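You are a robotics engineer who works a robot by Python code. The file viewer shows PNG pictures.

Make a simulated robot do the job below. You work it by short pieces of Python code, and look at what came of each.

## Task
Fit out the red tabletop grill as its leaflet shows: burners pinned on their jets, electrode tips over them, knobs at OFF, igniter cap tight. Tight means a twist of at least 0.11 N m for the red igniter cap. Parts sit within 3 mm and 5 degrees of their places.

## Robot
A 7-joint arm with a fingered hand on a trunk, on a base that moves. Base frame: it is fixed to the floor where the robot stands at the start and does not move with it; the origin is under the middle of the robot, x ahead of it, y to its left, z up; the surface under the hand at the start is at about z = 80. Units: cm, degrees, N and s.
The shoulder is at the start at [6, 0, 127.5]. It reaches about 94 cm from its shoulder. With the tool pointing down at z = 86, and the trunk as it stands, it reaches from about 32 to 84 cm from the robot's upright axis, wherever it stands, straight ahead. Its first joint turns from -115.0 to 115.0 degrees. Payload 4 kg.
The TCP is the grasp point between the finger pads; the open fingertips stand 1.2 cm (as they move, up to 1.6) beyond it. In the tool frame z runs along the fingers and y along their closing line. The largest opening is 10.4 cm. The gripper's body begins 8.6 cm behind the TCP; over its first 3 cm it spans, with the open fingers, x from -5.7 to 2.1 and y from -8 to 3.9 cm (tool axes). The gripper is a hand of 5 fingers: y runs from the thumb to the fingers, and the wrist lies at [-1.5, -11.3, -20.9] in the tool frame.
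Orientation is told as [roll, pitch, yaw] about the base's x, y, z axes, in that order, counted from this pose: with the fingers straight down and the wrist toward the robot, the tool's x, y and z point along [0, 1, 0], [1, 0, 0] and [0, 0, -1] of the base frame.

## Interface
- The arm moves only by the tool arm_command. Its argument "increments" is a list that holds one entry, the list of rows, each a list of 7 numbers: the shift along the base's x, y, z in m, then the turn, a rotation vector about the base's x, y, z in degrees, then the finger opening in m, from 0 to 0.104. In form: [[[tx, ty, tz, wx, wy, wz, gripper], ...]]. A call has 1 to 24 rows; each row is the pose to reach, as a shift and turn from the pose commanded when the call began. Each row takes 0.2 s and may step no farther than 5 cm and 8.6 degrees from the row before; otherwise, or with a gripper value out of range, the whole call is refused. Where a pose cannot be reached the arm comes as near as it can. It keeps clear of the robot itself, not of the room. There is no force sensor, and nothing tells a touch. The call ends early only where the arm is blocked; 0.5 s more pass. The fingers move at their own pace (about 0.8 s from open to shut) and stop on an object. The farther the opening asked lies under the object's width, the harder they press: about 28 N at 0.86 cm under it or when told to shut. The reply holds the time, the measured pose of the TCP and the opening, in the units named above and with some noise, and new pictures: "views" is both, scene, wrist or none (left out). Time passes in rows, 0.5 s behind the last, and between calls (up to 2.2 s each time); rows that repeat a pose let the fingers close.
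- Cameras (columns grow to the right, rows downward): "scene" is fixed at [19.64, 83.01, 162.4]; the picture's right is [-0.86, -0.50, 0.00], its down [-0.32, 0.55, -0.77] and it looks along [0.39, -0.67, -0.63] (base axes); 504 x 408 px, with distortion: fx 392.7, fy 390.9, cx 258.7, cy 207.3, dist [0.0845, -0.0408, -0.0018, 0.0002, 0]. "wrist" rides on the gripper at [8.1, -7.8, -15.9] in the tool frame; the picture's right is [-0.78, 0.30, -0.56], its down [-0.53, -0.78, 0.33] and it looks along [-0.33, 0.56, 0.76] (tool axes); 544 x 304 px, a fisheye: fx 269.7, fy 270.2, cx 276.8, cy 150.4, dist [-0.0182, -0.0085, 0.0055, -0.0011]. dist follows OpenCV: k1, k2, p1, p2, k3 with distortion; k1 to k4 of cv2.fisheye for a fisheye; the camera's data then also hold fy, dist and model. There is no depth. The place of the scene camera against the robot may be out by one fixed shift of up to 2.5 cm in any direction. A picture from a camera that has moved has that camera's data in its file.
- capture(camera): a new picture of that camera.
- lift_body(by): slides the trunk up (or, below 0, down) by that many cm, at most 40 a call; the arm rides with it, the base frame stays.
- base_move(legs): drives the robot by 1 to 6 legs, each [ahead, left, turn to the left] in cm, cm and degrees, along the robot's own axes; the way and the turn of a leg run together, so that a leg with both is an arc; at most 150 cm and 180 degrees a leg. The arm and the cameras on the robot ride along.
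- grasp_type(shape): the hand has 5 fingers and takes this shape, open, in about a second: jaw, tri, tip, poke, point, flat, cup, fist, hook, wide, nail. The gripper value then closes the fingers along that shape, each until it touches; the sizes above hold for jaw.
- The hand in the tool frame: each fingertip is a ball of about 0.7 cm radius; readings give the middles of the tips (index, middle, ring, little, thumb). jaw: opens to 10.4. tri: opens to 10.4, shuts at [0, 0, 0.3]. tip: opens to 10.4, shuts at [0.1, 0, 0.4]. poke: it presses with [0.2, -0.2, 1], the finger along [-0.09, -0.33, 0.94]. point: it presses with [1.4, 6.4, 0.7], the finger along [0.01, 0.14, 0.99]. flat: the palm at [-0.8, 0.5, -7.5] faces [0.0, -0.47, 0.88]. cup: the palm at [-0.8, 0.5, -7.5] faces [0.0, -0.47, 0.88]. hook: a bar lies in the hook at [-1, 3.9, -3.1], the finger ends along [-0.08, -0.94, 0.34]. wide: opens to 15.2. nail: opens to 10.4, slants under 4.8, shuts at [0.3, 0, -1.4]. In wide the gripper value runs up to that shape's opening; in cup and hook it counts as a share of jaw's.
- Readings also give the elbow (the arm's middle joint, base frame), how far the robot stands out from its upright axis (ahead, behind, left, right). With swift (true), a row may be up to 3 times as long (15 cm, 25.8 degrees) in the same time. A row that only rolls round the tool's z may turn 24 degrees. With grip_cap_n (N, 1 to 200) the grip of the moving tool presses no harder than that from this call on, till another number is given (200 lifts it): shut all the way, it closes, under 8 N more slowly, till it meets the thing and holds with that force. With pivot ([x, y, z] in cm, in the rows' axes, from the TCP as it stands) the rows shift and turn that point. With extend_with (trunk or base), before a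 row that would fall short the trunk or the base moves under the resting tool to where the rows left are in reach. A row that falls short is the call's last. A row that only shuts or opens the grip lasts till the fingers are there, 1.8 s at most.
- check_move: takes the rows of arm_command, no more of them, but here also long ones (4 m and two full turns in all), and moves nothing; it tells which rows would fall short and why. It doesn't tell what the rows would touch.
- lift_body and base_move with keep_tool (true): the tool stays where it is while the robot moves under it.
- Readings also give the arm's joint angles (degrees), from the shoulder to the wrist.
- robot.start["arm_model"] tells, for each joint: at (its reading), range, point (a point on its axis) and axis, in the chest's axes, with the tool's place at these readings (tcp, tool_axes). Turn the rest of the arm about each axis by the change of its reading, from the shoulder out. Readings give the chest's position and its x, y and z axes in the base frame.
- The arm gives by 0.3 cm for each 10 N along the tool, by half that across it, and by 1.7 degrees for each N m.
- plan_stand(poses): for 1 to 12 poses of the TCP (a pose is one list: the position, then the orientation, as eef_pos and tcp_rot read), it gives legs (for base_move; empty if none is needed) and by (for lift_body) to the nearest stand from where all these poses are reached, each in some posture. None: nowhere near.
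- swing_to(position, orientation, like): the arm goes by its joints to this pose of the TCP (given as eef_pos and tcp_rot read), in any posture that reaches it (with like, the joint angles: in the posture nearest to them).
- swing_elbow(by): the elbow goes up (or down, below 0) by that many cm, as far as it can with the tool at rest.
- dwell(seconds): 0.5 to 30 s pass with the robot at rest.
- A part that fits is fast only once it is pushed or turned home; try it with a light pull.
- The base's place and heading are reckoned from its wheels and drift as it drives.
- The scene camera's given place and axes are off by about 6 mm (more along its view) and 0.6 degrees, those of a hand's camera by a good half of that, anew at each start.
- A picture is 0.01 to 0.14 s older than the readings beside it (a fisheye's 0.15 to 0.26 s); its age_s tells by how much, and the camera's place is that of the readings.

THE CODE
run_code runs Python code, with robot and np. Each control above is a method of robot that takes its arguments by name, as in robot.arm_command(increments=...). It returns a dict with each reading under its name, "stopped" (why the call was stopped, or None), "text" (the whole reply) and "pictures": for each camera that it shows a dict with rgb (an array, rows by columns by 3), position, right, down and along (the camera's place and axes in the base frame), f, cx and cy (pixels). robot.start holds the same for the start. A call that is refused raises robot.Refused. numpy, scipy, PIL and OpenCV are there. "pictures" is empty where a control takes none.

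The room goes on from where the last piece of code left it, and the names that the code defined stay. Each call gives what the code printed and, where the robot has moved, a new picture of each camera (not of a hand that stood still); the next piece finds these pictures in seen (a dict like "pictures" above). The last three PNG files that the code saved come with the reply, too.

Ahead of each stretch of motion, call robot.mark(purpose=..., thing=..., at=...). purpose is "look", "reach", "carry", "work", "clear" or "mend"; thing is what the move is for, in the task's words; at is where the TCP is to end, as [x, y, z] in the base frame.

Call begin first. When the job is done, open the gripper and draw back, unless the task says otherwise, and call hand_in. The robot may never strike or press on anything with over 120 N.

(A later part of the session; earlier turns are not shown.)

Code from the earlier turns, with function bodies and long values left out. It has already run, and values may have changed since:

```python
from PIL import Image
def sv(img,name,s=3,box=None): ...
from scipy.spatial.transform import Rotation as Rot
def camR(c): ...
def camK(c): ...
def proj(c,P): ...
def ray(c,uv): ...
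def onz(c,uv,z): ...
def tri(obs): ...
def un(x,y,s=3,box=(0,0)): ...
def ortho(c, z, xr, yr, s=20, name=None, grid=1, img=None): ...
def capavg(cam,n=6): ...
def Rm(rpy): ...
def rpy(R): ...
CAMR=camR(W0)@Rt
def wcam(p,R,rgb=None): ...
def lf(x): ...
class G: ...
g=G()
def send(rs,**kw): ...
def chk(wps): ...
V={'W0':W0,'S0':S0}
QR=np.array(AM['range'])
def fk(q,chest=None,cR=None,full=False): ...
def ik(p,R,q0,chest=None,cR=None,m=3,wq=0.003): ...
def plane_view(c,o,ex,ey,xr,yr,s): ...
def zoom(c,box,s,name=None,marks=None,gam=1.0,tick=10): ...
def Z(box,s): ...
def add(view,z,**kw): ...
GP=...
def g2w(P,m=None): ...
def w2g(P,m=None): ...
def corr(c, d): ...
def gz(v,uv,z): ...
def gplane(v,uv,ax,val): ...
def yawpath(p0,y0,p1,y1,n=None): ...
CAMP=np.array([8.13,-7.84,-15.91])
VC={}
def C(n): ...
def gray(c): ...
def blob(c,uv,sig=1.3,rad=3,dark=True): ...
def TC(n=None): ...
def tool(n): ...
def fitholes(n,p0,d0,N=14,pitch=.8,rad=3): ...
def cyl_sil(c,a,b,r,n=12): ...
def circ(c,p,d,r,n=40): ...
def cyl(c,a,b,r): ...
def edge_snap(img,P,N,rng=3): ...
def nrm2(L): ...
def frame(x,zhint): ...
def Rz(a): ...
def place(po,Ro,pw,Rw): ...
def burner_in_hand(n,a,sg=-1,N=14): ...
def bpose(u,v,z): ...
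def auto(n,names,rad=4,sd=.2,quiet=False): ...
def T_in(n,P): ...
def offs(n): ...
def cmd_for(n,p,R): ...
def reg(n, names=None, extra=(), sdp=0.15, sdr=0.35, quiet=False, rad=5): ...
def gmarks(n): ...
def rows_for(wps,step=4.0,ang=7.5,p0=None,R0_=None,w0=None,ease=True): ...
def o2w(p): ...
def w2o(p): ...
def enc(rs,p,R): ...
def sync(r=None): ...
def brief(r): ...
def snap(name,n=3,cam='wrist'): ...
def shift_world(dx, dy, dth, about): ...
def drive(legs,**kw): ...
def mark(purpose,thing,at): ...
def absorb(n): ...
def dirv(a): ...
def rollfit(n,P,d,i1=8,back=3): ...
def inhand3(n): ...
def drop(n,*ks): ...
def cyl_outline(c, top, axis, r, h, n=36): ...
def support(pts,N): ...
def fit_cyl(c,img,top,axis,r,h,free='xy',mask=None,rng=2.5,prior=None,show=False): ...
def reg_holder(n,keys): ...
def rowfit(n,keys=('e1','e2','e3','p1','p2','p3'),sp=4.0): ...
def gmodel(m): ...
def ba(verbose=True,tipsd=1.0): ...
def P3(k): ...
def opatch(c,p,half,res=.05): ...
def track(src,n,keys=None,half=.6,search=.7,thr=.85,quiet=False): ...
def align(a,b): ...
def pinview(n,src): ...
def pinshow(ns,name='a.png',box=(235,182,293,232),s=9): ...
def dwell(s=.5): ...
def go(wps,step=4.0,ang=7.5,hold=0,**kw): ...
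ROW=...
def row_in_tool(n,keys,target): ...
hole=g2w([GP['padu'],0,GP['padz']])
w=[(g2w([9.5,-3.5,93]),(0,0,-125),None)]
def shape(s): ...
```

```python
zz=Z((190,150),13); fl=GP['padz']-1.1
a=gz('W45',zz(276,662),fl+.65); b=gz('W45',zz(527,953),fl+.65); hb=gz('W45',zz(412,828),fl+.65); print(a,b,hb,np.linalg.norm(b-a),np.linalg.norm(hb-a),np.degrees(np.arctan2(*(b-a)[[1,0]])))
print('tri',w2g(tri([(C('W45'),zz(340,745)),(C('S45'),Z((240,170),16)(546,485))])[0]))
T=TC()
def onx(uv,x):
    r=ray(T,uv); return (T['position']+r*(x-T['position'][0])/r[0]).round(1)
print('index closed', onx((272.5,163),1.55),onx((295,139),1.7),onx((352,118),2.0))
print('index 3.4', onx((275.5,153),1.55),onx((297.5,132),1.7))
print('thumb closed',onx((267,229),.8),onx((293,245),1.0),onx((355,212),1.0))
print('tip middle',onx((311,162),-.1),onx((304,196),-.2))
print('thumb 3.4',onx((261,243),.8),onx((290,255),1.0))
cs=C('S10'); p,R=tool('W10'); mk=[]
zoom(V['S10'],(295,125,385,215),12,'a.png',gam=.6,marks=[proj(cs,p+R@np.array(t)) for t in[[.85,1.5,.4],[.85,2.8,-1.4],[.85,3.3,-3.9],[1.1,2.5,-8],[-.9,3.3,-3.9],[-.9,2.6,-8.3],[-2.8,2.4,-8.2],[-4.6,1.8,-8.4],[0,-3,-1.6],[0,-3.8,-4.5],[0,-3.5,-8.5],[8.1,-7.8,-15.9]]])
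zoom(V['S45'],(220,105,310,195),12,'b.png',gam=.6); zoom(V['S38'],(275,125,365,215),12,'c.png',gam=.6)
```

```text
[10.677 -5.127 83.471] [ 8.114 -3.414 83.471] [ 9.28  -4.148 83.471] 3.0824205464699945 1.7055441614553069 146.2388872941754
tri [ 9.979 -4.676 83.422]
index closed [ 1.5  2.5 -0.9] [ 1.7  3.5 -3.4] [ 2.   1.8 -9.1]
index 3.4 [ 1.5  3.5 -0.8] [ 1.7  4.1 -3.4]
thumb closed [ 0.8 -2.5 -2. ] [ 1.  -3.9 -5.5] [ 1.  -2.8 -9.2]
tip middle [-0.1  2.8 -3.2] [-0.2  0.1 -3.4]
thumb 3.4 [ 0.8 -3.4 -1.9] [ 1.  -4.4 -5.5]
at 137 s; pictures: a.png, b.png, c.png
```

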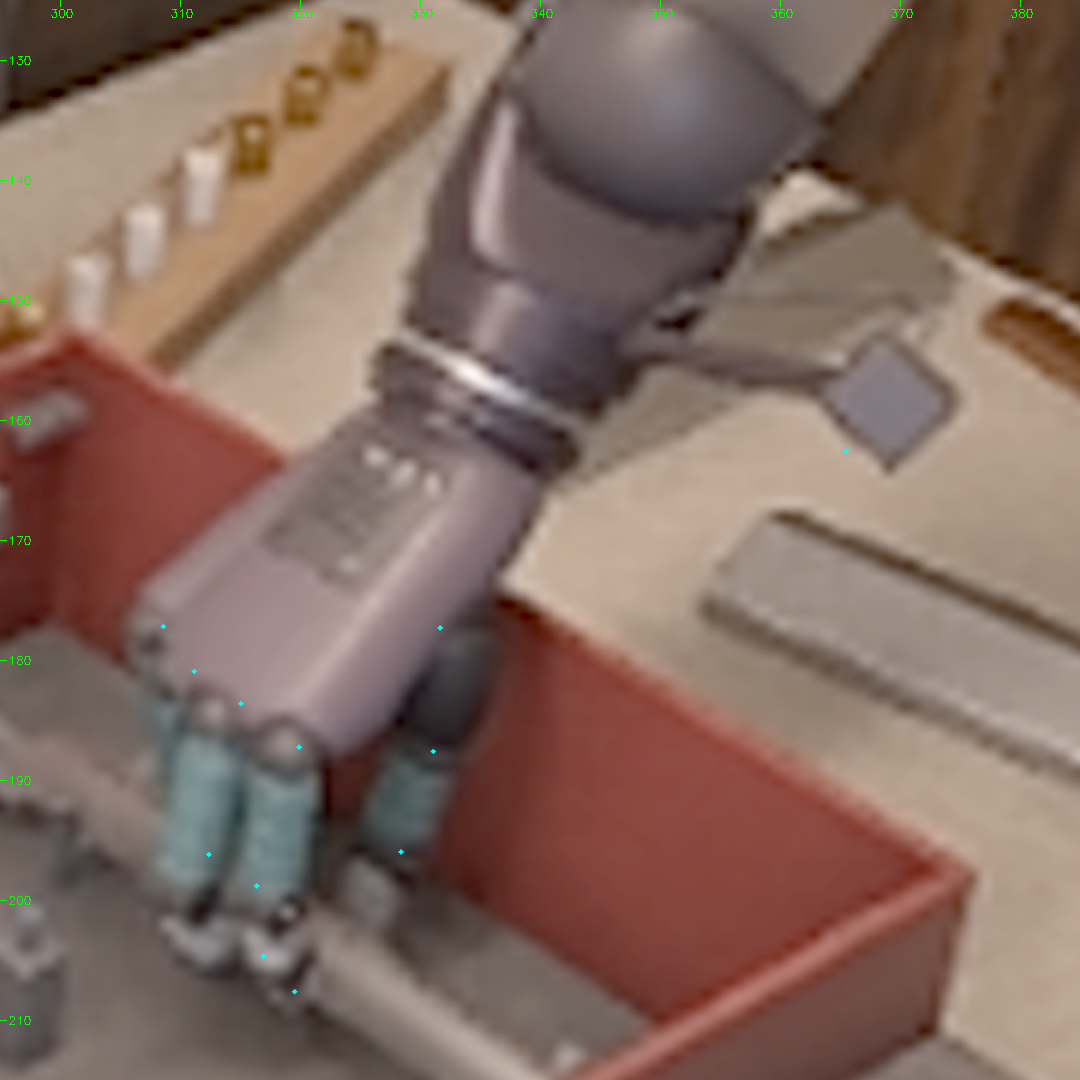

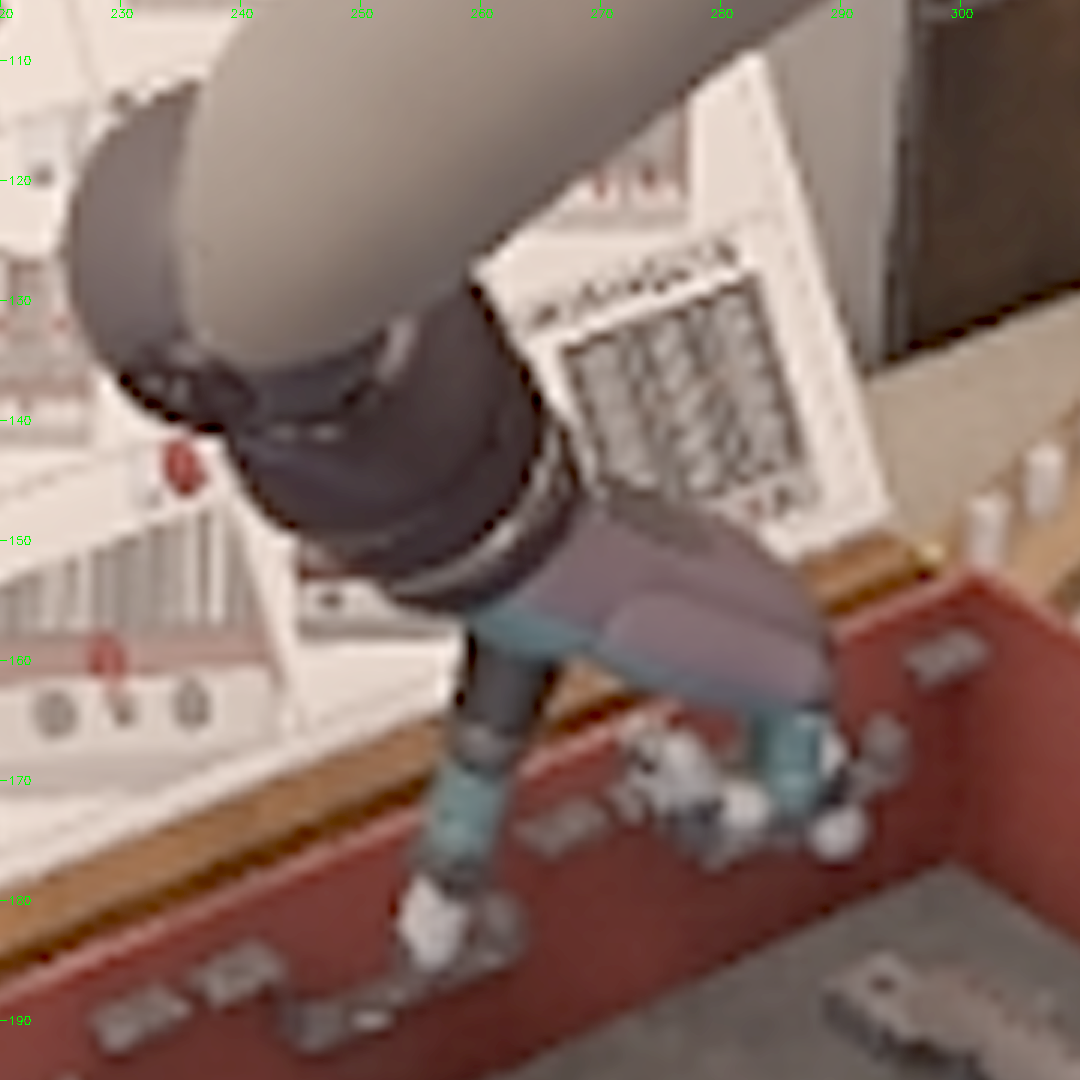

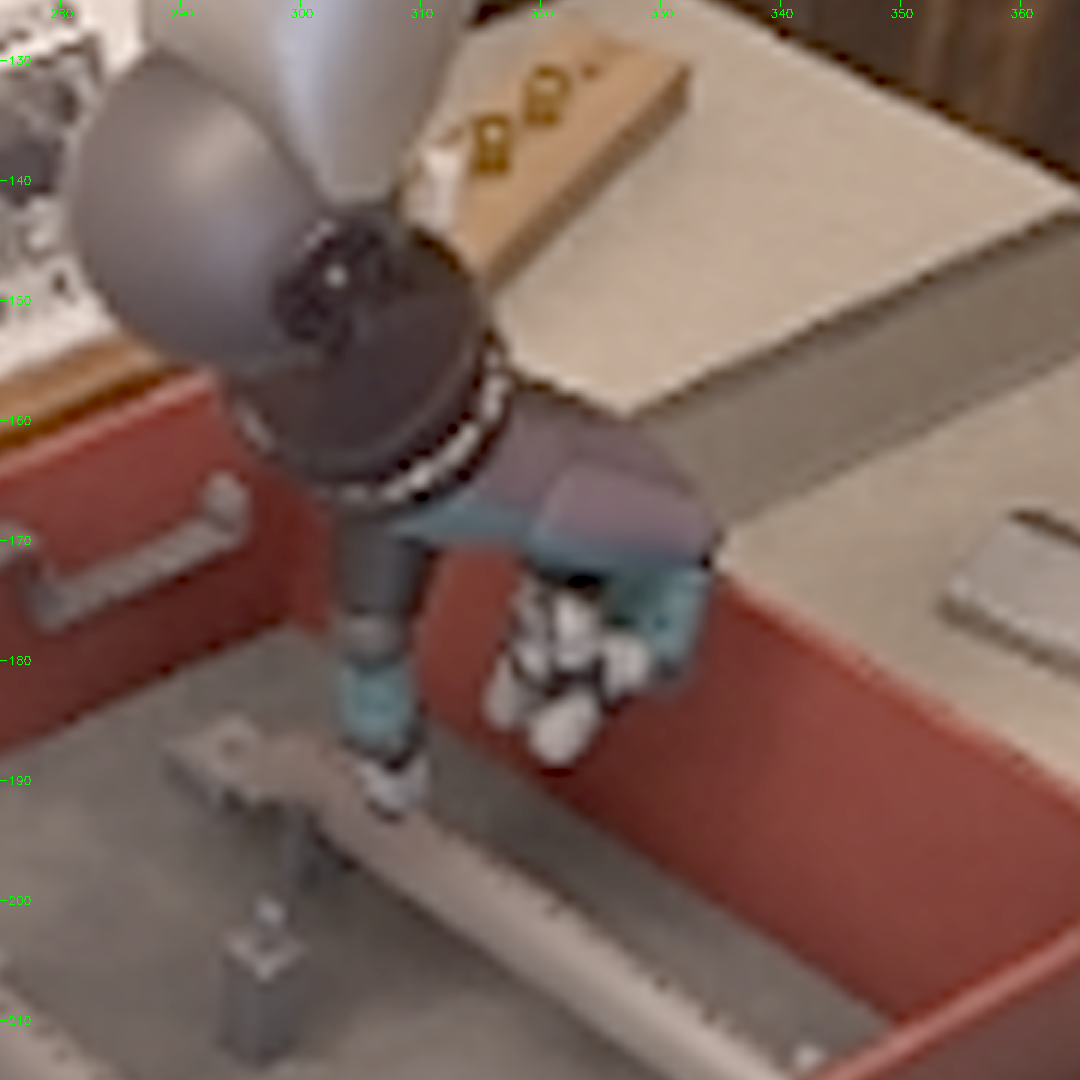

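```python
def chain(pts,step=.6):
    out=[]
    for a,b in zip(pts[:-1],pts[1:]):
        a=np.array(a,float); b=np.array(b,float); n=int(np.ceil(np.linalg.norm(b[:3]-a[:3])/step)); out+=list(np.linspace(a,b,n+1))
    return out
def hand(sh,w):
    ty=w/2+.7; S={}
    def fing(x,mx,my): return chain([(x,ty,.4,.7),(x,ty+1.0,-.95,.78),(x,3.5+.55*(ty-1.5),-3.4,.88),(mx,my,-8,1.05)])
    S['index']=fing({'tip':.12,'tri':.87,'jaw':.62}[sh],1.0,2.5)
    S['middle']=chain([(-.9,-.6,-4.5,.7),(-.9,.1,-3.2,.78),(-.9,2.8,-3.3,.88),(-.9,2.7,-8.2,1.05)]) if sh=='tip' else fing(-.9 if sh=='tri' else -1.1,-.9,2.7)
    S['ring']=fing(-2.75,-2.8,2.4) if sh=='jaw' else chain([(-2.5,-.7,-5.5,.7),(-2.6,.2,-3.9,.78),(-2.7,2.6,-3.9,.88),(-2.8,2.4,-8.2,1.05)])
    S['little']=chain([(-4.25,ty,-1.4,.7),(-4.4,ty+.8,-2.8,.78),(-4.5,2.8+.55*(ty-1.5),-4.9,.85),(-4.7,1.6,-8.4,1.05)]) if sh=='jaw' else chain([(-3.65,-.85,-6.3,.7),(-3.9,-.2,-4.7,.78),(-4.3,1.8,-4.8,.85),(-4.7,1.6,-8.4,1.05)])
    S['thumb']=chain([(0,-ty,.25,.72),(0,-ty-1.0+.1*(ty-1.5),-2,.88),(0,-3.9-.5*(ty-1.5),-5.5,1.1),(0,-2.8,-9.2,1.5)])
    S['palm']=sum([chain([(x,y,-8.6,1.3),(xx,-5.5,-13.2,1.6)],1.) for x,y,xx in[(1,1.8,.3),(-.9,2,-1),(-2.8,1.8,-2.2),(-4.5,1,-3.3)]],[])
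    S['wrist']=chain([(-1.5,-7.6,-16,3.6),(-1.5,-11.3,-20.9,4.6)],1.5)
    cc=CAMP-CAMR[2]*1.7; S['cam']=[np.r_[cc,2.3]]+chain([np.r_[cc,.7],(1.5,-9,-18,.7)],1.)
    return np.vstack([np.array(v) for v in S.values()]),sum([[k]*len(v) for k,v in S.items()],[])
def bx(u0,u1,v0,v1,z0,z1): return np.array([(u0+u1)/2,(v0+v1)/2,(z0+z1)/2,abs(u1-u0)/2,abs(v1-v0)/2,abs(z1-z0)/2])
FL=GP['padz']-1.1; BZ=84.98
def obstacles(extra=()):
    B={'floor':bx(-16,16,-21.5,21.5,80,FL),'table':bx(-28,40,-62,70,76,80.3),'back':bx(15.55,16.05,-21.5,21.5,80,92.5),'front':bx(-16.05,-15.55,-21.5,21.5,80,92.5),'left':bx(-16,16,21,21.5,80,92.5),'right':bx(-16,16,-21.5,-21,80,92.5),'panel':bx(-24.3,-16,-21.5,21.5,80,87.6),'block':bx(17.5,35,-24,24,80,91.4),'tube':bx(-21.8,-19.6,-8.1,-5.9,87,91.15)}
    for n,k in zip('LMR',(1,0,-1)):
        v=k*14
        for e,s in(('B',1),('F',-1)):
            B['tl'+e+n]=bx(s*14.3,s*15.6,v-3.7,v+3.7,87.4,87.9)
            for j,t in enumerate((1,-1)): B['tp%s%s%d'%(e,n,j)]=bx(s*14.3,s*15.6,v+t*3.25,v+t*3.7,87.4,89.1); B['gl%s%s%d'%(e,n,j)]=bx(s*14.3,s*15.6,v+t*4.33,v+t*6.6,90.3,90.85)
        B['pad'+n]=bx(9.55,11.85,v-1.15,v+1.15,FL,84.15); B['sock'+n]=bx(-12.9,-11,v-4.55,v-2.7,FL,84.25)
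        for u in(6.03,-9.68): B['cr%s%d'%(n,u)]=bx(u-.35,u+.35,v-1.85,v+1.85,FL,85.6)
        B['burn'+n]=bx(-15.2,8.6,v-1.05,v+1.05,FL,86.05); B['stem'+n]=bx(-21,-20.3,v-.35,v+.35,87,89.2)
    for k in(1,-1): B['post%d'%k]=bx(.65,2.35,k*7-.85,k*7+.85,FL,86.3); B['peg%d'%k]=bx(1.2,1.8,k*7-.3,k*7+.3,FL,87.7)
    B.update(dict(extra)); return B
OB=obstacles()
def clear(p,R,sh,w,ob=None,skip=(),top=1,H=None):
    ob=ob or OB; S,nm=H or hand(sh,w); P=w2g(np.array(p)+S[:,:3]@np.array(R).T); ks=[k for k in ob if k not in skip]; B=np.array([ob[k] for k in ks])
    q=np.abs(P[:,None]-B[None,:,:3])-B[None,:,3:]; d=np.linalg.norm(np.maximum(q,0),axis=2)+np.minimum(q.max(2),0)-S[:,3:4]
    dl=(-(P[:,0]-19.3)*.866+(P[:,2]-91.5)*.5)-S[:,3]; dl=np.where((np.abs(P[:,1])<23+S[:,3])&(P[:,2]>91)&(P[:,2]<120),dl,99)
    d=np.c_[d,dl]; ks=ks+['leaflet']
    if top==1: i,j=np.unravel_index(d.argmin(),d.shape); return d[i,j],nm[i],ks[j]
    out={}
    for i,j in zip(*np.where(d<1.5)): out[(nm[i],ks[j])]=min(out.get((nm[i],ks[j]),9),round(float(d[i,j]),2))
    return sorted(out.items(),key=lambda t:t[1])[:top]
def Rh_(xhead,lean=0,tilt=0):
    # tool x at grill heading xhead; lean>0 lays the hand over toward its +x side; tilt>0 toward its +y side
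    R=Rm([0,0,GP['psi']+xhead-90]); return R@Rot.from_euler('y',-lean,degrees=True).as_matrix()@Rot.from_euler('x',tilt,degrees=True).as_matrix()
print('down in tool',Rh_(0,30).T@[0,0,-1],Rh_(0,0,30).T@[0,0,-1])
hc=np.array([10.0,-4.67,FL+.72]); off=np.array([.06,0,.33])
for xh,ln in[(-34,0),(-34,-15),(-34,-30),(146,0),(146,15),(146,30)]:
    R=Rh_(xh,ln); print(xh,ln,clear(g2w(hc)-R@off,R,'tip',2.4,skip=['floor'],top=4))
for u,ln in[(-8,-35),(-10,-35),(-8,-45),(-10,-45)]:
    R=Rh_(180,ln); print('regrip',u,ln,clear(g2w([u,-8,FL+.72])-R@off,R,'tip',2.4,top=6))
for u,ln in[(9,-35),(11,-45)]:
    R=Rh_(0,ln); print('regrip back',u,ln,clear(g2w([u,-6,FL+.72])-R@off,R,'tip',2.4,top=6))
for xh in(180,200,160,220):
  for ln in(45,55):
    R=Rh_(xh,ln); print('place',xh,ln,clear(hole+[0,0,1.2]-R@off,R,'tip',1.3,top=4))
```

```text
down in tool [0.5   0.    0.866] [0.    0.5   0.866]
-34 0 [(('cam', 'leaflet'), 0.09), (('thumb', 'padM'), 0.84), (('thumb', 'tlBM'), 1.27)]
-34 -15 [(('thumb', 'padM'), 0.63), (('little', 'burnM'), 0.67), (('ring', 'crM6'), 0.92), (('little', 'crM6'), 0.99)]
-34 -30 [(('little', 'burnM'), -0.65), (('ring', 'crM6'), -0.2), (('little', 'crM6'), -0.19), (('ring', 'burnM'), 0.18)]
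146 0 [(('little', 'glBM1'), -1.09), (('ring', 'glBM1'), -0.4), (('little', 'back'), -0.34), (('ring', 'tlBM'), -0.22)]
146 15 [(('little', 'glBM1'), 0.12), (('index', 'padM'), 0.31), (('ring', 'tpBM1'), 0.66), (('little', 'tpBM1'), 0.66)]
146 30 [(('index', 'padM'), 0.09), (('index', 'burnM'), 0.97), (('little', 'glBM1'), 1.49)]
regrip -8 -35 [(('palm', 'peg-1'), -0.66), (('little', 'peg-1'), -0.56), (('little', 'post-1'), -0.05), (('index', 'floor'), -0.0), (('thumb', 'floor'), 0.03), (('palm', 'post-1'), 0.64)]
regrip -10 -35 [(('index', 'floor'), -0.0), (('thumb', 'floor'), 0.03), (('thumb', 'crR-9'), 0.6), (('thumb', 'burnR'), 0.69), (('index', 'sockM'), 0.92), (('palm', 'peg-1'), 1.1)]
regrip -8 -45 [(('palm', 'peg-1'), -1.56), (('little', 'post-1'), -1.24), (('palm', 'post-1'), -0.97), (('little', 'peg-1'), -0.75), (('index', 'floor'), 0.01), (('thumb', 'floor'), 0.01)]
regrip -10 -45 [(('palm', 'post-1'), -0.18), (('index', 'floor'), 0.01), (('thumb', 'floor'), 0.01), (('little', 'post-1'), 0.06), (('palm', 'peg-1'), 0.12), (('little', 'floor'), 0.41)]
regrip back 9 -35 [(('little', 'post-1'), -1.01), (('little', 'peg-1'), -0.57), (('palm', 'peg-1'), -0.11), (('index', 'floor'), -0.0), (('thumb', 'floor'), 0.03), (('ring', 'post-1'), 0.31)]
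regrip back 11 -45 [(('palm', 'peg-1'), -1.56), (('little', 'post-1'), -1.24), (('palm', 'post-1'), -0.97), (('little', 'peg-1'), -0.75), (('index', 'floor'), 0.01), (('thumb', 'floor'), 0.01)]
place 180 45 [(('index', 'padM'), 0.2), (('thumb', 'padM'), 0.37), (('thumb', 'burnM'), 0.59), (('index', 'burnM'), 0.93)]
place 180 55 [(('index', 'padM'), 0.2), (('thumb', 'padM'), 0.36), (('thumb', 'burnM'), 0.42), (('index', 'burnM'), 0.83)]
place 200 45 [(('index', 'burnM'), 0.14), (('index', 'padM'), 0.19), (('thumb', 'padM'), 0.36), (('index', 'crM6'), 1.18)]
place 200 55 [(('cam', 'burnR'), -0.24), (('index', 'burnM'), 0.05), (('index', 'padM'), 0.19), (('thumb', 'padM'), 0.35)]
place 160 45 [(('thumb', 'burnM'), -0.14), (('index', 'padM'), 0.19), (('thumb', 'padM'), 0.36), (('thumb', 'crM6'), 1.31)]
place 160 55 [(('thumb', 'burnM'), -0.34), (('cam', 'burnM'), -0.16), (('index', 'padM'), 0.19), (('cam', 'crM-9'), 0.24)]
place 220 45 [(('index', 'burnM'), -0.64), (('cam', 'right'), 0.08), (('index', 'padM'), 0.18), (('thumb', 'padM'), 0.35)]
place 220 55 [(('index', 'burnM'), -0.76), (('cam', 'right'), -0.45), (('index', 'padM'), 0.18), (('thumb', 'padM'), 0.35)]
at 137 s; pictures: none, as the robot has not moved
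```

```python
H24=hand('tip',2.4); res=[]
for u in np.arange(-11,12,1.):
  for v in list(np.arange(-10,-3.4,1.))+list(np.arange(4,10.5,1.)):
    for hd in range(0,360,15):
        c=g2w([u,v,FL+.72]); R=Rh_(hd-180,-8); d1=clear(c-R@off,R,'tip',2.4,skip=['floor'],H=H24)
        if d1[0]<.4: continue
        R=Rh_(hd,-43); d2=clear(c-R@off,R,'tip',2.4,skip=['floor'],H=H24)
        res.append((min(d1[0],d2[0]),u,v,hd,d1,d2))
res.sort(key=lambda t:-t[0])
for r_ in res[:14]: print(r_)
R=Rh_(180,-43); print(clear(g2w([-8,-8,FL+.72])-R@off,R,'tip',2.4,ob={'floor':OB['floor']},top=6))
```

```text
(np.float64(0.5631903057564798), np.float64(-8.0), np.float64(9.0), 135, (np.float64(0.5797172055387598), 'thumb', 'burnL'), (np.float64(0.5631903057564798), 'palm', 'burnM'))
(np.float64(0.4748386228646714), np.float64(8.0), np.float64(10.0), 105, (np.float64(0.4748386228646714), 'ring', 'burnL'), (np.float64(0.8847477525976701), 'ring', 'tlBM'))
(np.float64(0.4748386228646707), np.float64(7.0), np.float64(10.0), 105, (np.float64(0.4748386228646707), 'ring', 'burnL'), (np.float64(0.47525489309294766), 'palm', 'burnM'))
(np.float64(0.3469838077350369), np.float64(7.0), np.float64(10.0), 120, (np.float64(0.4325811999414346), 'thumb', 'burnL'), (np.float64(0.3469838077350369), 'little', 'tlBM'))
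(np.float64(0.21698023193537863), np.float64(7.0), np.float64(9.0), 120, (np.float64(0.5889060087389567), 'index', 'post1'), (np.float64(0.21698023193537863), 'ring', 'tlBM'))
(np.float64(0.2169802319353733), np.float64(7.0), np.float64(8.0), 120, (np.float64(0.5889060087389596), 'index', 'post1'), (np.float64(0.2169802319353733), 'ring', 'tlBM'))
(np.float64(0.1963629830969824), np.float64(-7.0), np.float64(9.0), 135, (np.float64(0.5797172055387616), 'thumb', 'burnL'), (np.float64(0.1963629830969824), 'ring', 'post1'))
(np.float64(0.16819987160706418), np.float64(8.0), np.float64(9.0), 105, (np.float64(0.8027650952926186), 'ring', 'burnL'), (np.float64(0.16819987160706418), 'little', 'burnM'))
(np.float64(0.06548528045256619), np.float64(-4.0), np.float64(-9.0), 315, (np.float64(0.5797172055387616), 'thumb', 'burnR'), (np.float64(0.06548528045256619), 'little', 'sockM'))
(np.float64(0.047944661976595526), np.float64(-7.0), np.float64(8.0), 135, (np.float64(1.360821945468494), 'little', 'tpFL1'), (np.float64(0.047944661976595526), 'palm', 'burnM'))
(np.float64(0.041558122363170025), np.float64(7.0), np.float64(9.0), 105, (np.float64(0.48896173499361384), 'index', 'post1'), (np.float64(0.041558122363170025), 'little', 'burnM'))
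(np.float64(0.005128987289943598), np.float64(-7.0), np.float64(-8.0), 210, (np.float64(0.7798825591971955), 'ring', 'burnR'), (np.float64(0.005128987289943598), 'little', 'burnM'))
(np.float64(0.005128987289940934), np.float64(-8.0), np.float64(-8.0), 210, (np.float64(0.7798825591971942), 'ring', 'burnR'), (np.float64(0.005128987289940934), 'little', 'burnM'))
(np.float64(0.005128987289940934), np.float64(-6.0), np.float64(-8.0), 210, (np.float64(0.7798825591971955), 'ring', 'burnR'), (np.float64(0.005128987289940934), 'little', 'burnM'))
[(('index', 'floor'), 0.01), (('thumb', 'floor'), 0.02), (('little', 'floor'), 0.65), (('ring', 'floor'), 1.05)]
at 137 s; pictures: none, as the robot has not moved
```

```python
Rq=Rh_(-33.8,-11); hc=np.array([10.0,-4.66,83.47]); pq=g2w(hc)-Rq@off
print(clear(pq,Rq,'tip',2.6,skip=['floor'],top=5))
p,R=cmd_for('W45',pq+[0,0,1.6],Rq); w=[(p+[0,0,4],R,3.0,2.5),(p,R,2.6,1.5)]; chk(w+[(p-[0,0,1.6],R)]); go(w,hold=1); snap('W46'); VC['W46']=VC['W45'].copy(); track(['W45','W44'],'W46'); reg('W46'); print(g.last['fingertips'])
c=C('W46'); a3=g2w([10.677,-5.127,83.47]); b3=g2w([8.114,-3.414,83.47]); dd=(b3-a3)/3.08
zoom(V['W46'],(200,140,320,260),10,'a.png',gam=.7,marks=cyl(c,a3,a3+dd*1.75,.65)+cyl(c,a3+dd*1.75,b3,.26))
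```

```text
[(('thumb', 'padM'), 0.57), (('little', 'burnM'), 0.99), (('ring', 'crM6'), 1.19), (('little', 'crM6'), 1.27), (('ring', 'burnM'), 1.38)]
every row is in reach
fingertips at the last pose, as now bent (base frame): [[59.9, -10.8, 83.5], [64.0, -5.8, 88.2], [63.2, -4.2, 88.6], [62.7, -3.1, 89.1], [69.6, -4.3, 83.5]]
t 141.2 pos [64.55 -7.51 85.43] rot [  11.5    0.1 -146.1] w 2.79 | cmd [64.6  -7.51 85.32] [  11.5    0.1 -146. ] | q [-34.4, 86.3, -37.4, 68.2, 21.0, 66.8, 153.6] 
tracked {'gBR2': 0.95, 'gBR0': 0.97, 'gBM3': 0.98}
W46 reg [ 0.17  0.01 -0.08  0.1   0.13 -0.04] res {'gBR2': [-0.0, -0.0], 'gBR0': [-0.2, -0.3], 'gBM3': [0.3, 0.3]} offs [ 0.18 -0.2  -0.26] [-0.02 -0.44 -0.03]
[[0.12, 1.98, 0.38], [-0.93, -0.37, -4.7], [-2.52, -0.67, -5.54], [-3.67, -0.8, -6.08], [-0.03, -2.1, 0.15]]
at 141 s; pictures: scene, wrist, a.png
```

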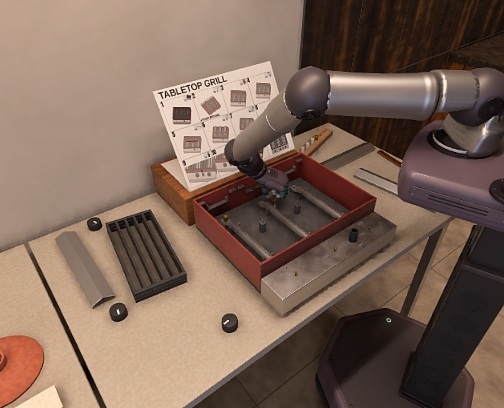

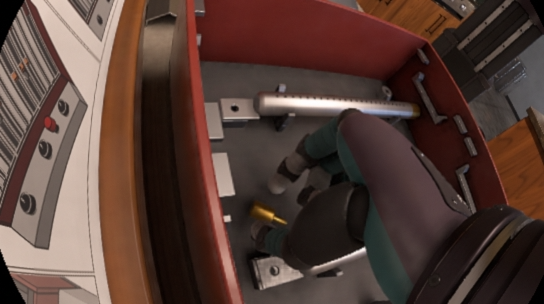

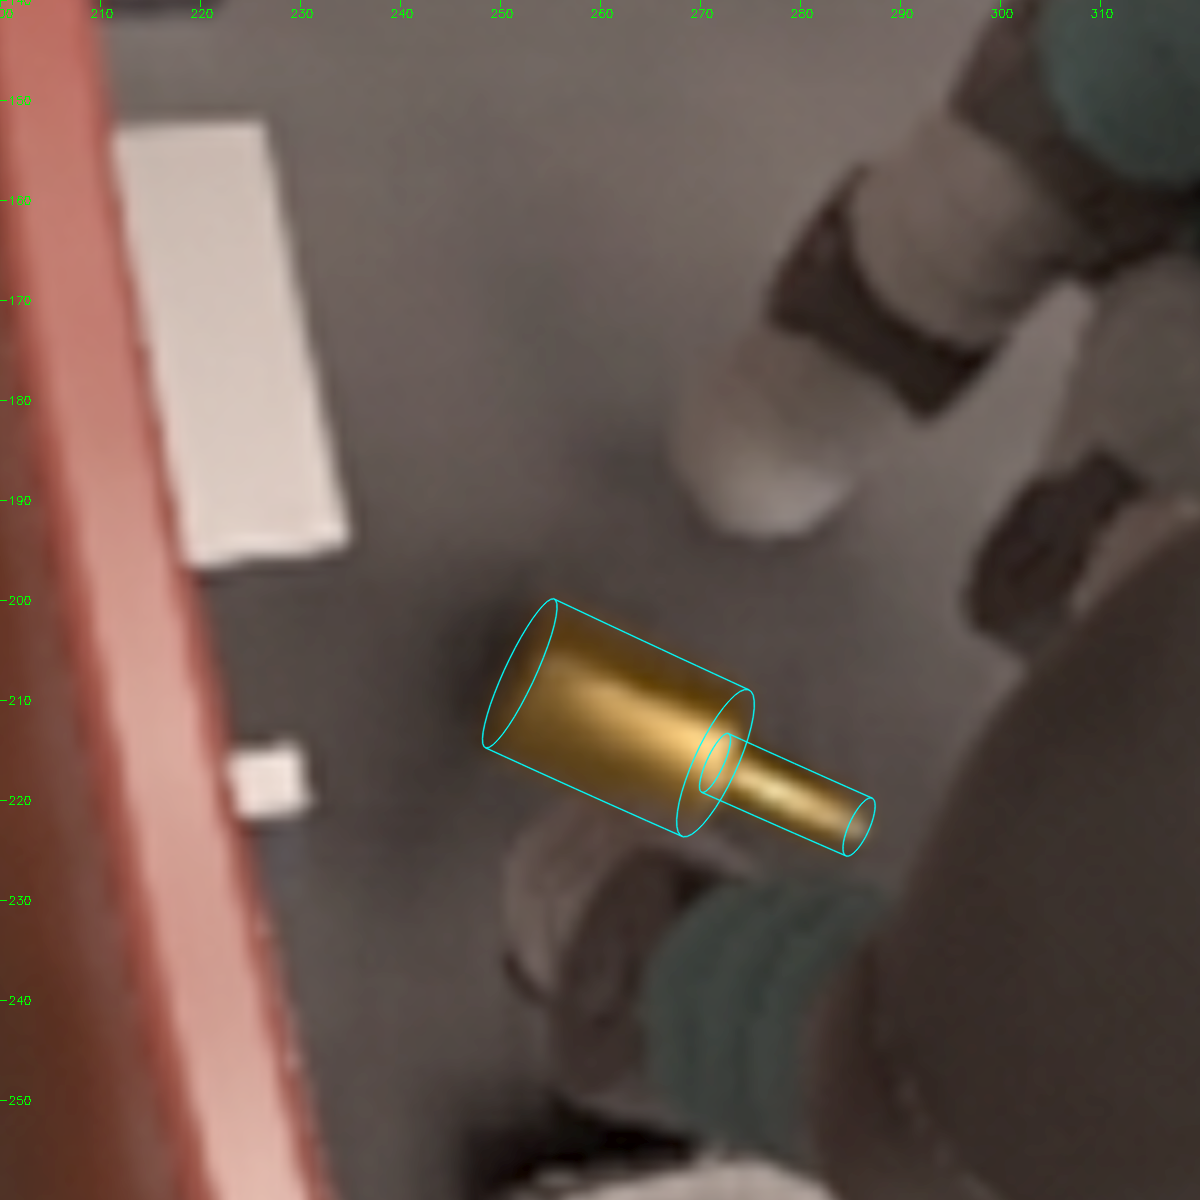

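```python
off=np.array([.05,-.05,.28]); Rq=Rh_(-33.8,-11,-3.5); pq=g2w(hc+[0,0,-.06])-Rq@off
p,R=cmd_for('W46',pq,Rq); go([(p,R,2.5,.8)]); go([(None,None,0)],grip_cap_n=5,hold=1); print(g.last['fingertips']); snap('W47')
go([(g.p+[0,0,1.6],None,0,.8)],hold=1); print(g.last['fingertips']); snap('W48')
Image.fromarray(np.hstack([zoom(V[n],(235,165,310,245),10,gam=.6,marks=[circ(T,t,T['position']-t,.68) for t in np.array(V[n]['rd']['fingertips'])[[0,4]]]) for n in['W47','W48']])).save('a.png')
```

```text
t 142.3 pos [64.55 -7.58 83.61] rot [  11.2   -3.2 -146.2] w 2.43 | cmd [64.53 -7.55 83.42] [  11.3   -3.1 -146.3] | q [-33.3, 90.4, -37.3, 62.4, 20.2, 71.0, 155.0] 
t 143.9 pos [64.57 -7.57 83.75] rot [  11.4   -3.1 -146.2] w 0.44 | cmd [64.53 -7.55 83.42] [  11.3   -3.1 -146.3] | q [-33.3, 90.3, -37.3, 62.5, 20.2, 71.0, 155.0] 
[[0.08, 0.88, 0.47], [-0.92, -0.35, -5.32], [-2.45, -0.67, -6.16], [-3.68, -0.61, -6.73], [-0.05, -1.4, 0.39]]
t 145.1 pos [64.51 -7.59 84.98] rot [  11.2   -3.3 -146.3] w 0.54 | cmd [64.53 -7.55 85.02] [  11.3   -3.1 -146.3] | q [-33.8, 88.5, -37.7, 64.4, 19.9, 71.2, 154.3] 
[[0.08, 0.88, 0.47], [-0.84, -0.22, -5.63], [-2.5, -0.48, -6.41], [-3.66, -0.63, -6.92], [0.01, -1.45, 0.32]]
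at 145 s; pictures: scene, wrist, a.png
```

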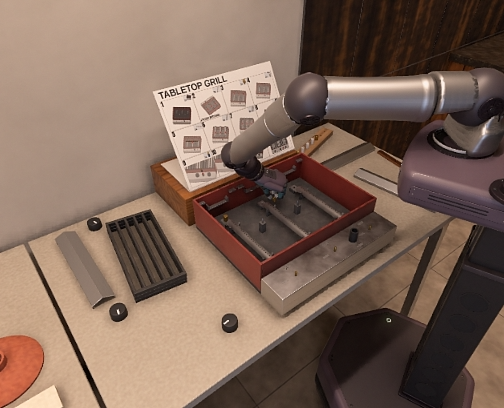

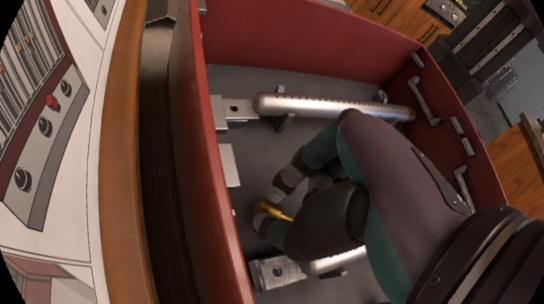

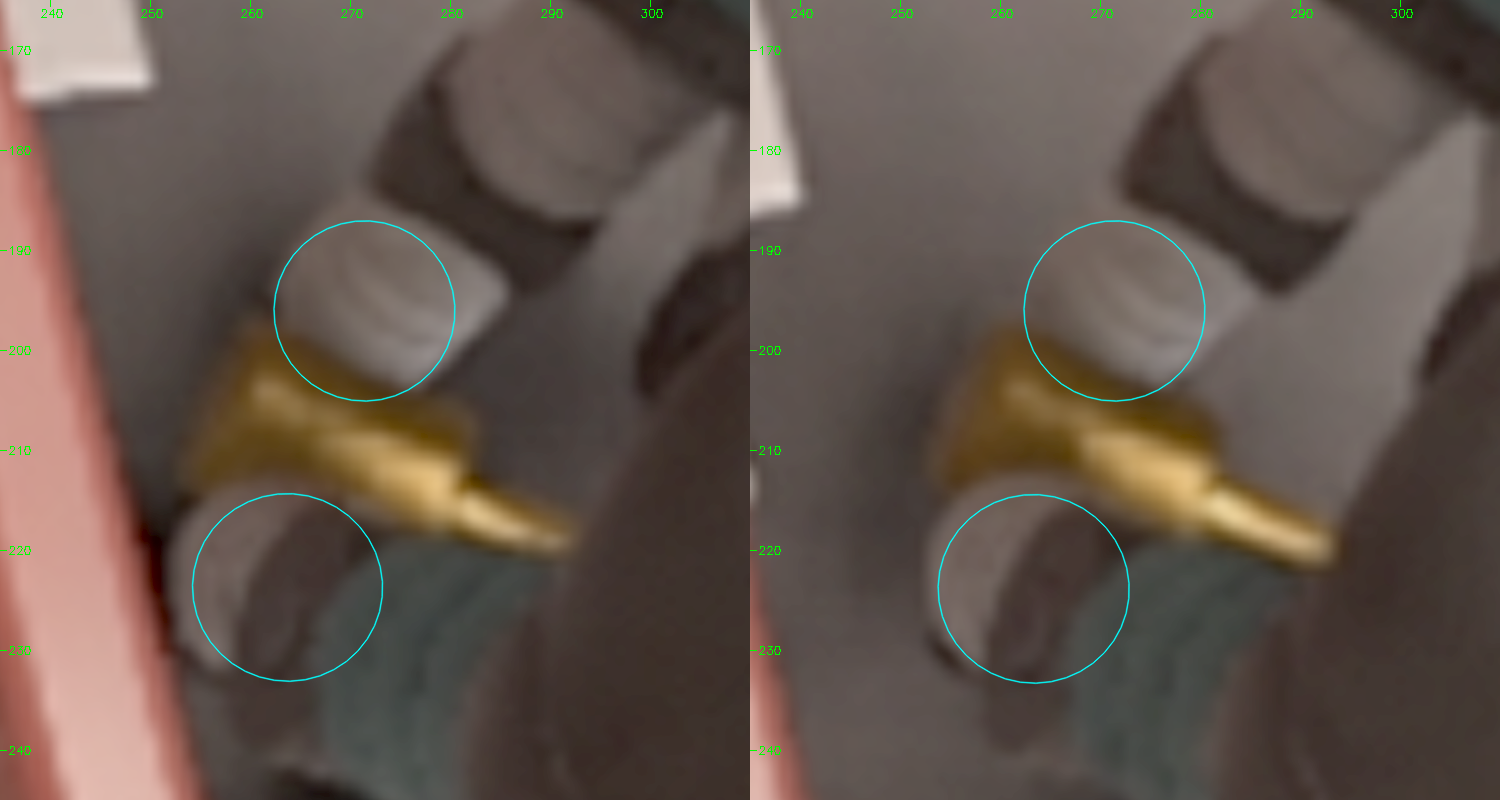

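```python
import inspect
print(g.p, rpy(g.R), g.w)
print({k:v for k,v in g.last.items() if k not in('pictures','text')})
print(ROW)
```

```text
[64.532 -7.546 85.016] [  11.278   -3.08  -146.343] 0.0
{'stopped': None, 'time_s': 145.1, 'eef_pos': [64.59, -7.59, 84.98], 'tcp_rot': [11.2, -3.3, -146.4], 'width': 0.54, 'shape': 'tip', 'fingertips': [[0.08, 0.88, 0.47], [-0.84, -0.22, -5.63], [-2.5, -0.48, -6.41], [-3.66, -0.63, -6.92], [0.01, -1.45, 0.32]], 'joint angles': [-33.8, 88.5, -37.7, 64.4, 19.9, 71.2, 154.3], 'elbow': [48.07, 11.51, 129.09], "joints allow a turn about the tool's z of": [50.0, -130.0], 'trunk travel left (down, up)': [-86.3, 12.7], 'robot x, y, heading': [12.49, -8.16, -0.1], 'stands out': [65.0, 27.6, 27.7, 27.6], 'chest position': [12.87, -7.94, 128.33], 'chest axes': [[1.0, -0.0056, -0.0019], [0.0056, 1.0, -0.0014], [0.002, 0.0014, 1.0]]}
{'e1': array([ 69.9 , -40.95,  84.65]), 'e2': array([ 69.732, -44.946,  84.65 ]), 'e3': array([ 69.565, -48.943,  84.65 ]), 'p1': array([ 69.397, -52.939,  84.   ]), 'p2': array([ 69.23 , -56.936,  84.   ]), 'p3': array([ 69.062, -60.932,  84.   ])}
at 145 s; pictures: none, as the robot has not moved
```

```python
snap('W49'); snap('S49',cam='scene')
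sv(V['W49']['rgb'],'a.png',2); sv(V['S49']['rgb'],'b.png',2)
zoom(V['W49'],(225,130,325,230),8,'c.png',gam=.6);
print(list(V.keys()))
```

```text
['W0', 'S0', 'W1', 'W2', 'W3', 'W4', 'W5', 'W6', 'S6', 'W7', 'S7', 'W8', 'W8b', 'W9', 'W10', 'S10', 'W11', 'W12', 'S12', 'W13', 'W14', 'W15', 'W16', 'W17', 'W18', 'W19', 'W20', 'S20', 'W21', 'W22', 'W23', 'W24', 'S24', 'W25', 'S25', 'W26', 'W27', 'W28', 'W29', 'W30', 'W31', 'W32', 'S32', 'W33', 'W34', 'W35', 'W36', 'W37', 'W38', 'S38', 'W39', 'W40', 'W41', 'W42', 'W43', 'W44', 'S44', 'W45', 'S45', 'W46', 'W47', 'W48', 'W49', 'S49']
at 145 s; pictures: a.png, b.png, c.png
```

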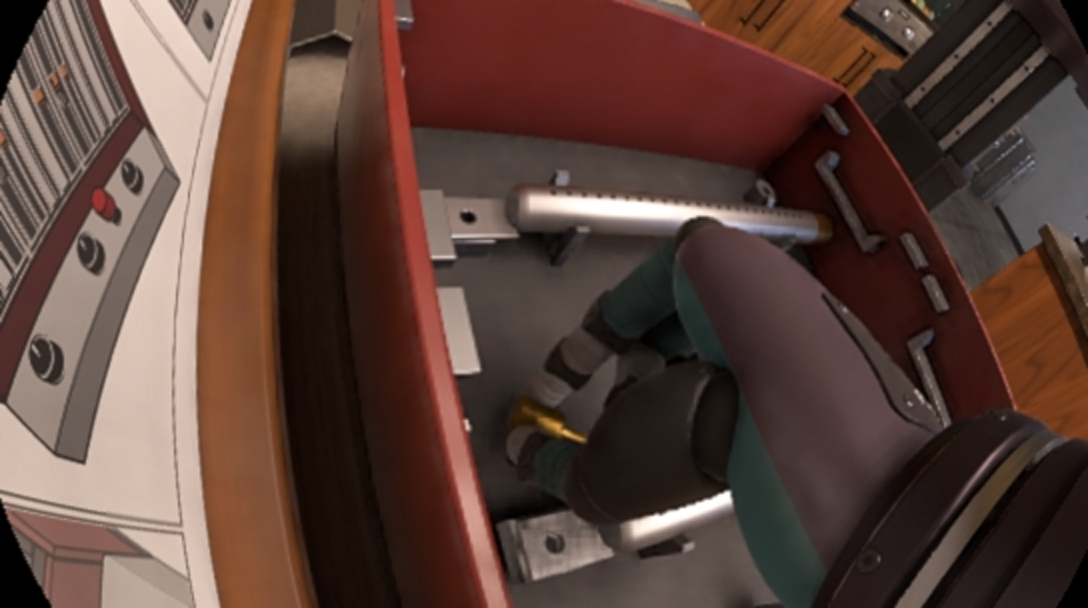

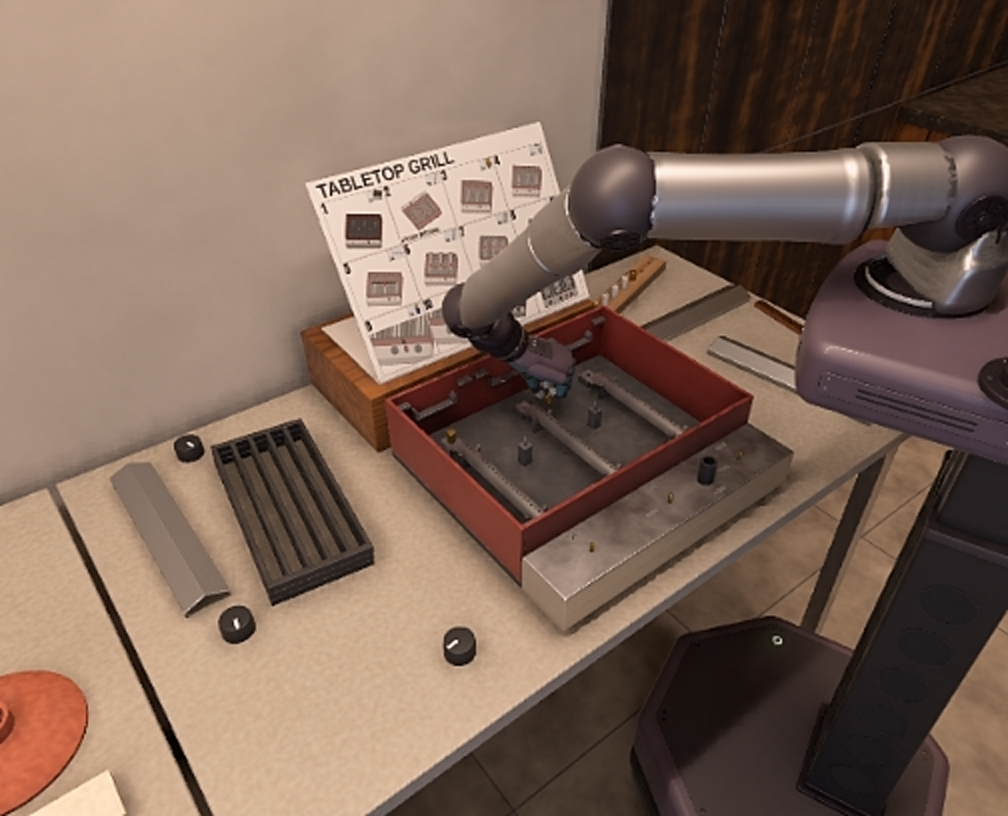

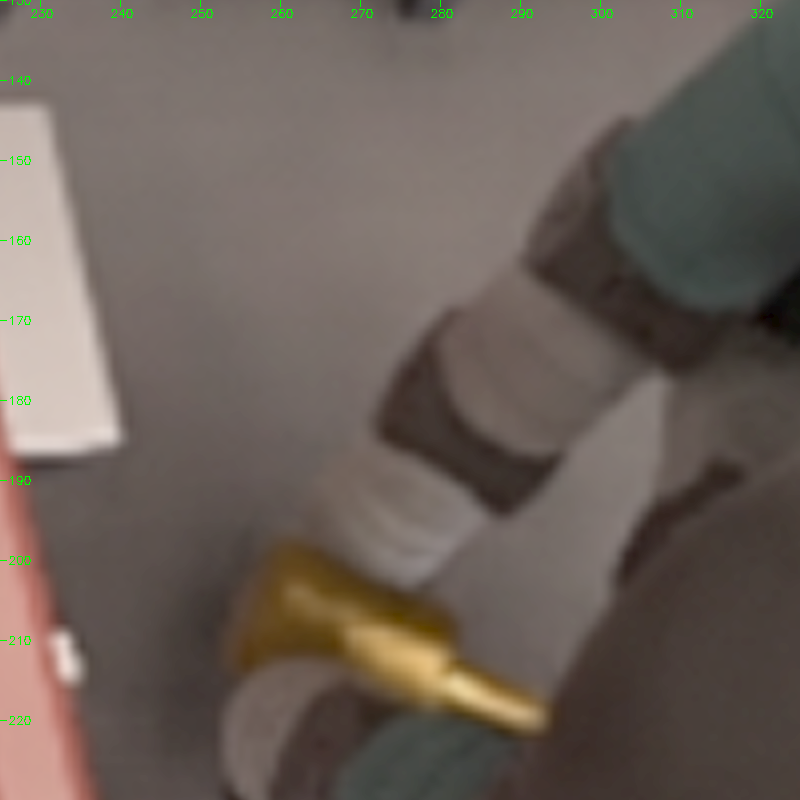

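```python
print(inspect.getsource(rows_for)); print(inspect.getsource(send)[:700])
tA=w2g(np.array([47.26,-41.06,82.45])); cap=w2g(np.array([55.21,-26.71,82.74])); print(tA,cap,w2g(np.array([20,-33,82.4])))
OBT=obstacles({'tentA':bx(-24,7,-46,-39.5,80,82.6),'cap':bx(cap[0]-1.7,cap[0]+1.7,cap[1]-1.7,cap[1]+1.7,80,82.8)})
pc=np.array([.05,-.28,.4])
for uv in [(-5.4,-32),(-8,-31),(-10,-31)]:
    P=g2w([uv[0],uv[1],80.3+.8])
    for R,w in [(Rh_(0,-11,-3.5),1.3),(Rh_(0,-11,-3.5),3.5),(Rh_(180,-44,0),3.5),(Rh_(180,-44,0),1.3)]:
        print(uv,rpy(R).round(0),w,clear(P-R@pc,R,'tip',w,OBT,top=4))
hM=g2w([10.69,0,84.12])
for ln in(40,45,50):
    R=Rh_(180,ln,0); print(ln,clear(hM+[0,0,.9]-R@pc,R,'tip',1.3,OBT,top=4), clear(hM+[0,0,.9]-R@pc,R,'tip',3,OBT,top=4))
```

```text
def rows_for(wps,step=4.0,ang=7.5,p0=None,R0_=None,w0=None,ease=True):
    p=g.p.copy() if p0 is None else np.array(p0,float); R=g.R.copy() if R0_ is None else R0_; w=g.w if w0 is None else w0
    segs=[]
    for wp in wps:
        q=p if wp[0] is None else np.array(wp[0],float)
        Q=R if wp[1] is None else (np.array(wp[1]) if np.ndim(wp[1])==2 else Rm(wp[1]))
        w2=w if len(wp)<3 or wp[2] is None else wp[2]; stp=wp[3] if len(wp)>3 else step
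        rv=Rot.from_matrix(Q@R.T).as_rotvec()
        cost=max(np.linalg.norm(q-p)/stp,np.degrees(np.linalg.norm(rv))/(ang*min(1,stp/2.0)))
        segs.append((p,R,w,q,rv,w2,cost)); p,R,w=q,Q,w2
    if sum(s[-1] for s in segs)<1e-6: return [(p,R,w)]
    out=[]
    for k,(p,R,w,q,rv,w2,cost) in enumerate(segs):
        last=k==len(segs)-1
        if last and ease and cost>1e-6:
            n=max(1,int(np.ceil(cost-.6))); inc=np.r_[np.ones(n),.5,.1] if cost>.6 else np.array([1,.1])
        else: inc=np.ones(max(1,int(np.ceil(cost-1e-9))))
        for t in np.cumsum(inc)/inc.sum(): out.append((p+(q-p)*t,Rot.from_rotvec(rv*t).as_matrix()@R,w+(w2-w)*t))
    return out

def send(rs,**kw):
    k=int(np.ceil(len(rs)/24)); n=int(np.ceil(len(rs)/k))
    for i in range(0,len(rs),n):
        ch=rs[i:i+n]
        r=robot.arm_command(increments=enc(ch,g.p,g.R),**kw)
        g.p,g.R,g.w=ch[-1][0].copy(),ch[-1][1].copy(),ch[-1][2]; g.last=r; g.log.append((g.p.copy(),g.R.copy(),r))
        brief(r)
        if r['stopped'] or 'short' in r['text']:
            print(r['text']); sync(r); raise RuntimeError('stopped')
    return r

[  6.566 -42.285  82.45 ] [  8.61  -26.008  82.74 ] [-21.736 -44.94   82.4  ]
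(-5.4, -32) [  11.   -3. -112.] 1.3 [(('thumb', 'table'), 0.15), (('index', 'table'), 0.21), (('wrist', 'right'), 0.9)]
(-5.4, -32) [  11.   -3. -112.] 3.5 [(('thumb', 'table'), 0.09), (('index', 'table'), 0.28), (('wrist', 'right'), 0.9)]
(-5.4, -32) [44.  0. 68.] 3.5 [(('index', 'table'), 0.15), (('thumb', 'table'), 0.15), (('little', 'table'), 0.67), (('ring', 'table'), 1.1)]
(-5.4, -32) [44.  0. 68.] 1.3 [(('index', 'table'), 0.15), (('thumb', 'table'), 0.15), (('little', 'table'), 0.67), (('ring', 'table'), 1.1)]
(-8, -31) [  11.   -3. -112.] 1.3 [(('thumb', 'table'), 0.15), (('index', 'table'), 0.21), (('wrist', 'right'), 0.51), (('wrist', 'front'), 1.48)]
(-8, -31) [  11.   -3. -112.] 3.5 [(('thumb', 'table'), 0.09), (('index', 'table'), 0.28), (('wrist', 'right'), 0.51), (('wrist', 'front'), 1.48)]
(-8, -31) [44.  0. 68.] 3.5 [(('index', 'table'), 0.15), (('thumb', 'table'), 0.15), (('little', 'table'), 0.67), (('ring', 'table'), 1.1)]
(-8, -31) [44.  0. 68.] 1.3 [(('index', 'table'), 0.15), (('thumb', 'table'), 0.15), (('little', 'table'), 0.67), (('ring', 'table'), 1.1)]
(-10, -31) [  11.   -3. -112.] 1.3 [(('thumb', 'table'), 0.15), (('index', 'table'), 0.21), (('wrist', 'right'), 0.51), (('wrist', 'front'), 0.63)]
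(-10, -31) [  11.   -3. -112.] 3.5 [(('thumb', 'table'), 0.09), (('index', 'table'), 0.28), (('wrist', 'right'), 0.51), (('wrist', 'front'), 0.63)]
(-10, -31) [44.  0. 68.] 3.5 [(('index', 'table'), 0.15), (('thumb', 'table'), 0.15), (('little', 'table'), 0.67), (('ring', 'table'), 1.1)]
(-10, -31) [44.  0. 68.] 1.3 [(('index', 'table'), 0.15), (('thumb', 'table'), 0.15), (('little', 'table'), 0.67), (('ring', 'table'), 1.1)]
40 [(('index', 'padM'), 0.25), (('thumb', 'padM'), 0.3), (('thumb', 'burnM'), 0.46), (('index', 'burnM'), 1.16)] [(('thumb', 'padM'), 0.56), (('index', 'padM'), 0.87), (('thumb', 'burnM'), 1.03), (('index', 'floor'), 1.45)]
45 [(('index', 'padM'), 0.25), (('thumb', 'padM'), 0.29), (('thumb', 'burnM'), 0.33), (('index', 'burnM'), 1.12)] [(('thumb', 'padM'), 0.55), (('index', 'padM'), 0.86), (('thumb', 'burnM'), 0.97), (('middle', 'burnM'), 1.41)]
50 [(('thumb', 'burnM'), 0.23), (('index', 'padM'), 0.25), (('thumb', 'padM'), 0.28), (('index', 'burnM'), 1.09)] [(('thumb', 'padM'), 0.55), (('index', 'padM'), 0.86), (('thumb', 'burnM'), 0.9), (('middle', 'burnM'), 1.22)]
at 145 s; pictures: none, as the robot has not moved
```

```python
for uv,xh in [((-6,-33),0),((-6,-33),-15),((-8,-33),-15),((-8,-32.5),-33)]:
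    P=g2w([uv[0],uv[1],80.3+.8])
    for R,w in [(Rh_(xh,-11,0),3.5),(Rh_(xh+180,-44,0),3.5)]:
        print(uv,xh,rpy(R).round(0),w,clear(P-R@pc,R,'tip',w,OBT,top=5)[2:])
Pl=g2w([-7,-33,80.3+.8]); Rl=Rh_(-10,-11,0); pl=Pl-Rl@pc; print(pl,Pl)
chk([([64,-7.7,92],None),([61,-10,97],None),([44,-26,97],Rl),(pl+[0,0,6],None),(pl,None)])
Rg=Rh_(170,-44,0)
q=np.array(g.last['joint angles'])
for p,R in [(pl,Rl),(pl+[0,0,12],Rh_(60,-10,0)),(pl+[0,0,8],Rh_(130,-30,0)),(Pl-Rg@pc,Rg),([55,-12,100],Rh_(180,0,0)),(hM+[0,0,.9],Rh_(180,45,0))]:
    q,e=ik(np.array(p),R,q); print(q.round(0),round(e,2))
print(QR)
```

```text
(-6, -33) 0 [  11.    0. -112.] 3.5 []
(-6, -33) 0 [44.  0. 68.] 3.5 [(('little', 'table'), 0.67), (('ring', 'table'), 1.1)]
(-6, -33) -15 [  11.    0. -127.] 3.5 []
(-6, -33) -15 [44.  0. 53.] 3.5 [(('little', 'table'), 0.67), (('ring', 'table'), 1.1)]
(-8, -33) -15 [  11.    0. -127.] 3.5 []
(-8, -33) -15 [44.  0. 53.] 3.5 [(('little', 'table'), 0.67), (('ring', 'table'), 1.1)]
(-8, -32.5) -33 [  11.    0. -145.] 3.5 [(('wrist', 'right'), 1.38)]
(-8, -32.5) -33 [44.  0. 35.] 3.5 [(('little', 'table'), 0.67), (('ring', 'table'), 1.1)]
[ 37.865 -27.568  81.483] [ 38.119 -27.396  81.1  ]
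every row is in reach
fingertips at the last pose, as now bent (base frame): [[37.6, -28.4, 81.0], [36.4, -26.4, 86.9], [35.0, -25.2, 87.3], [34.0, -24.4, 87.6], [38.7, -26.4, 81.2]]
[-24.  92. -30. 121.   3.  -9. 141.] 0.0
[-30. 117. -51. 144.  -6. -88. 112.] 0.0
[  17.  102.  -60.  106.  -71. -112.   41.] 0.0
[  13.  115.  -64.   72.  -86. -112.   42.] 0.0
[ -32.   89.  -76.  115.  -67. -109.   29.] 0.0
[-50. 101. -46. 107.  -3. -76.  -3.] 0.0
[[-112.  112.]
 [ -18.  155.]
 [-147.  147.]
 [   2.  152.]
 [-164.  164.]
 [-115.  115.]
 [-172.  172.]]
at 145 s; pictures: scene, wrist
```

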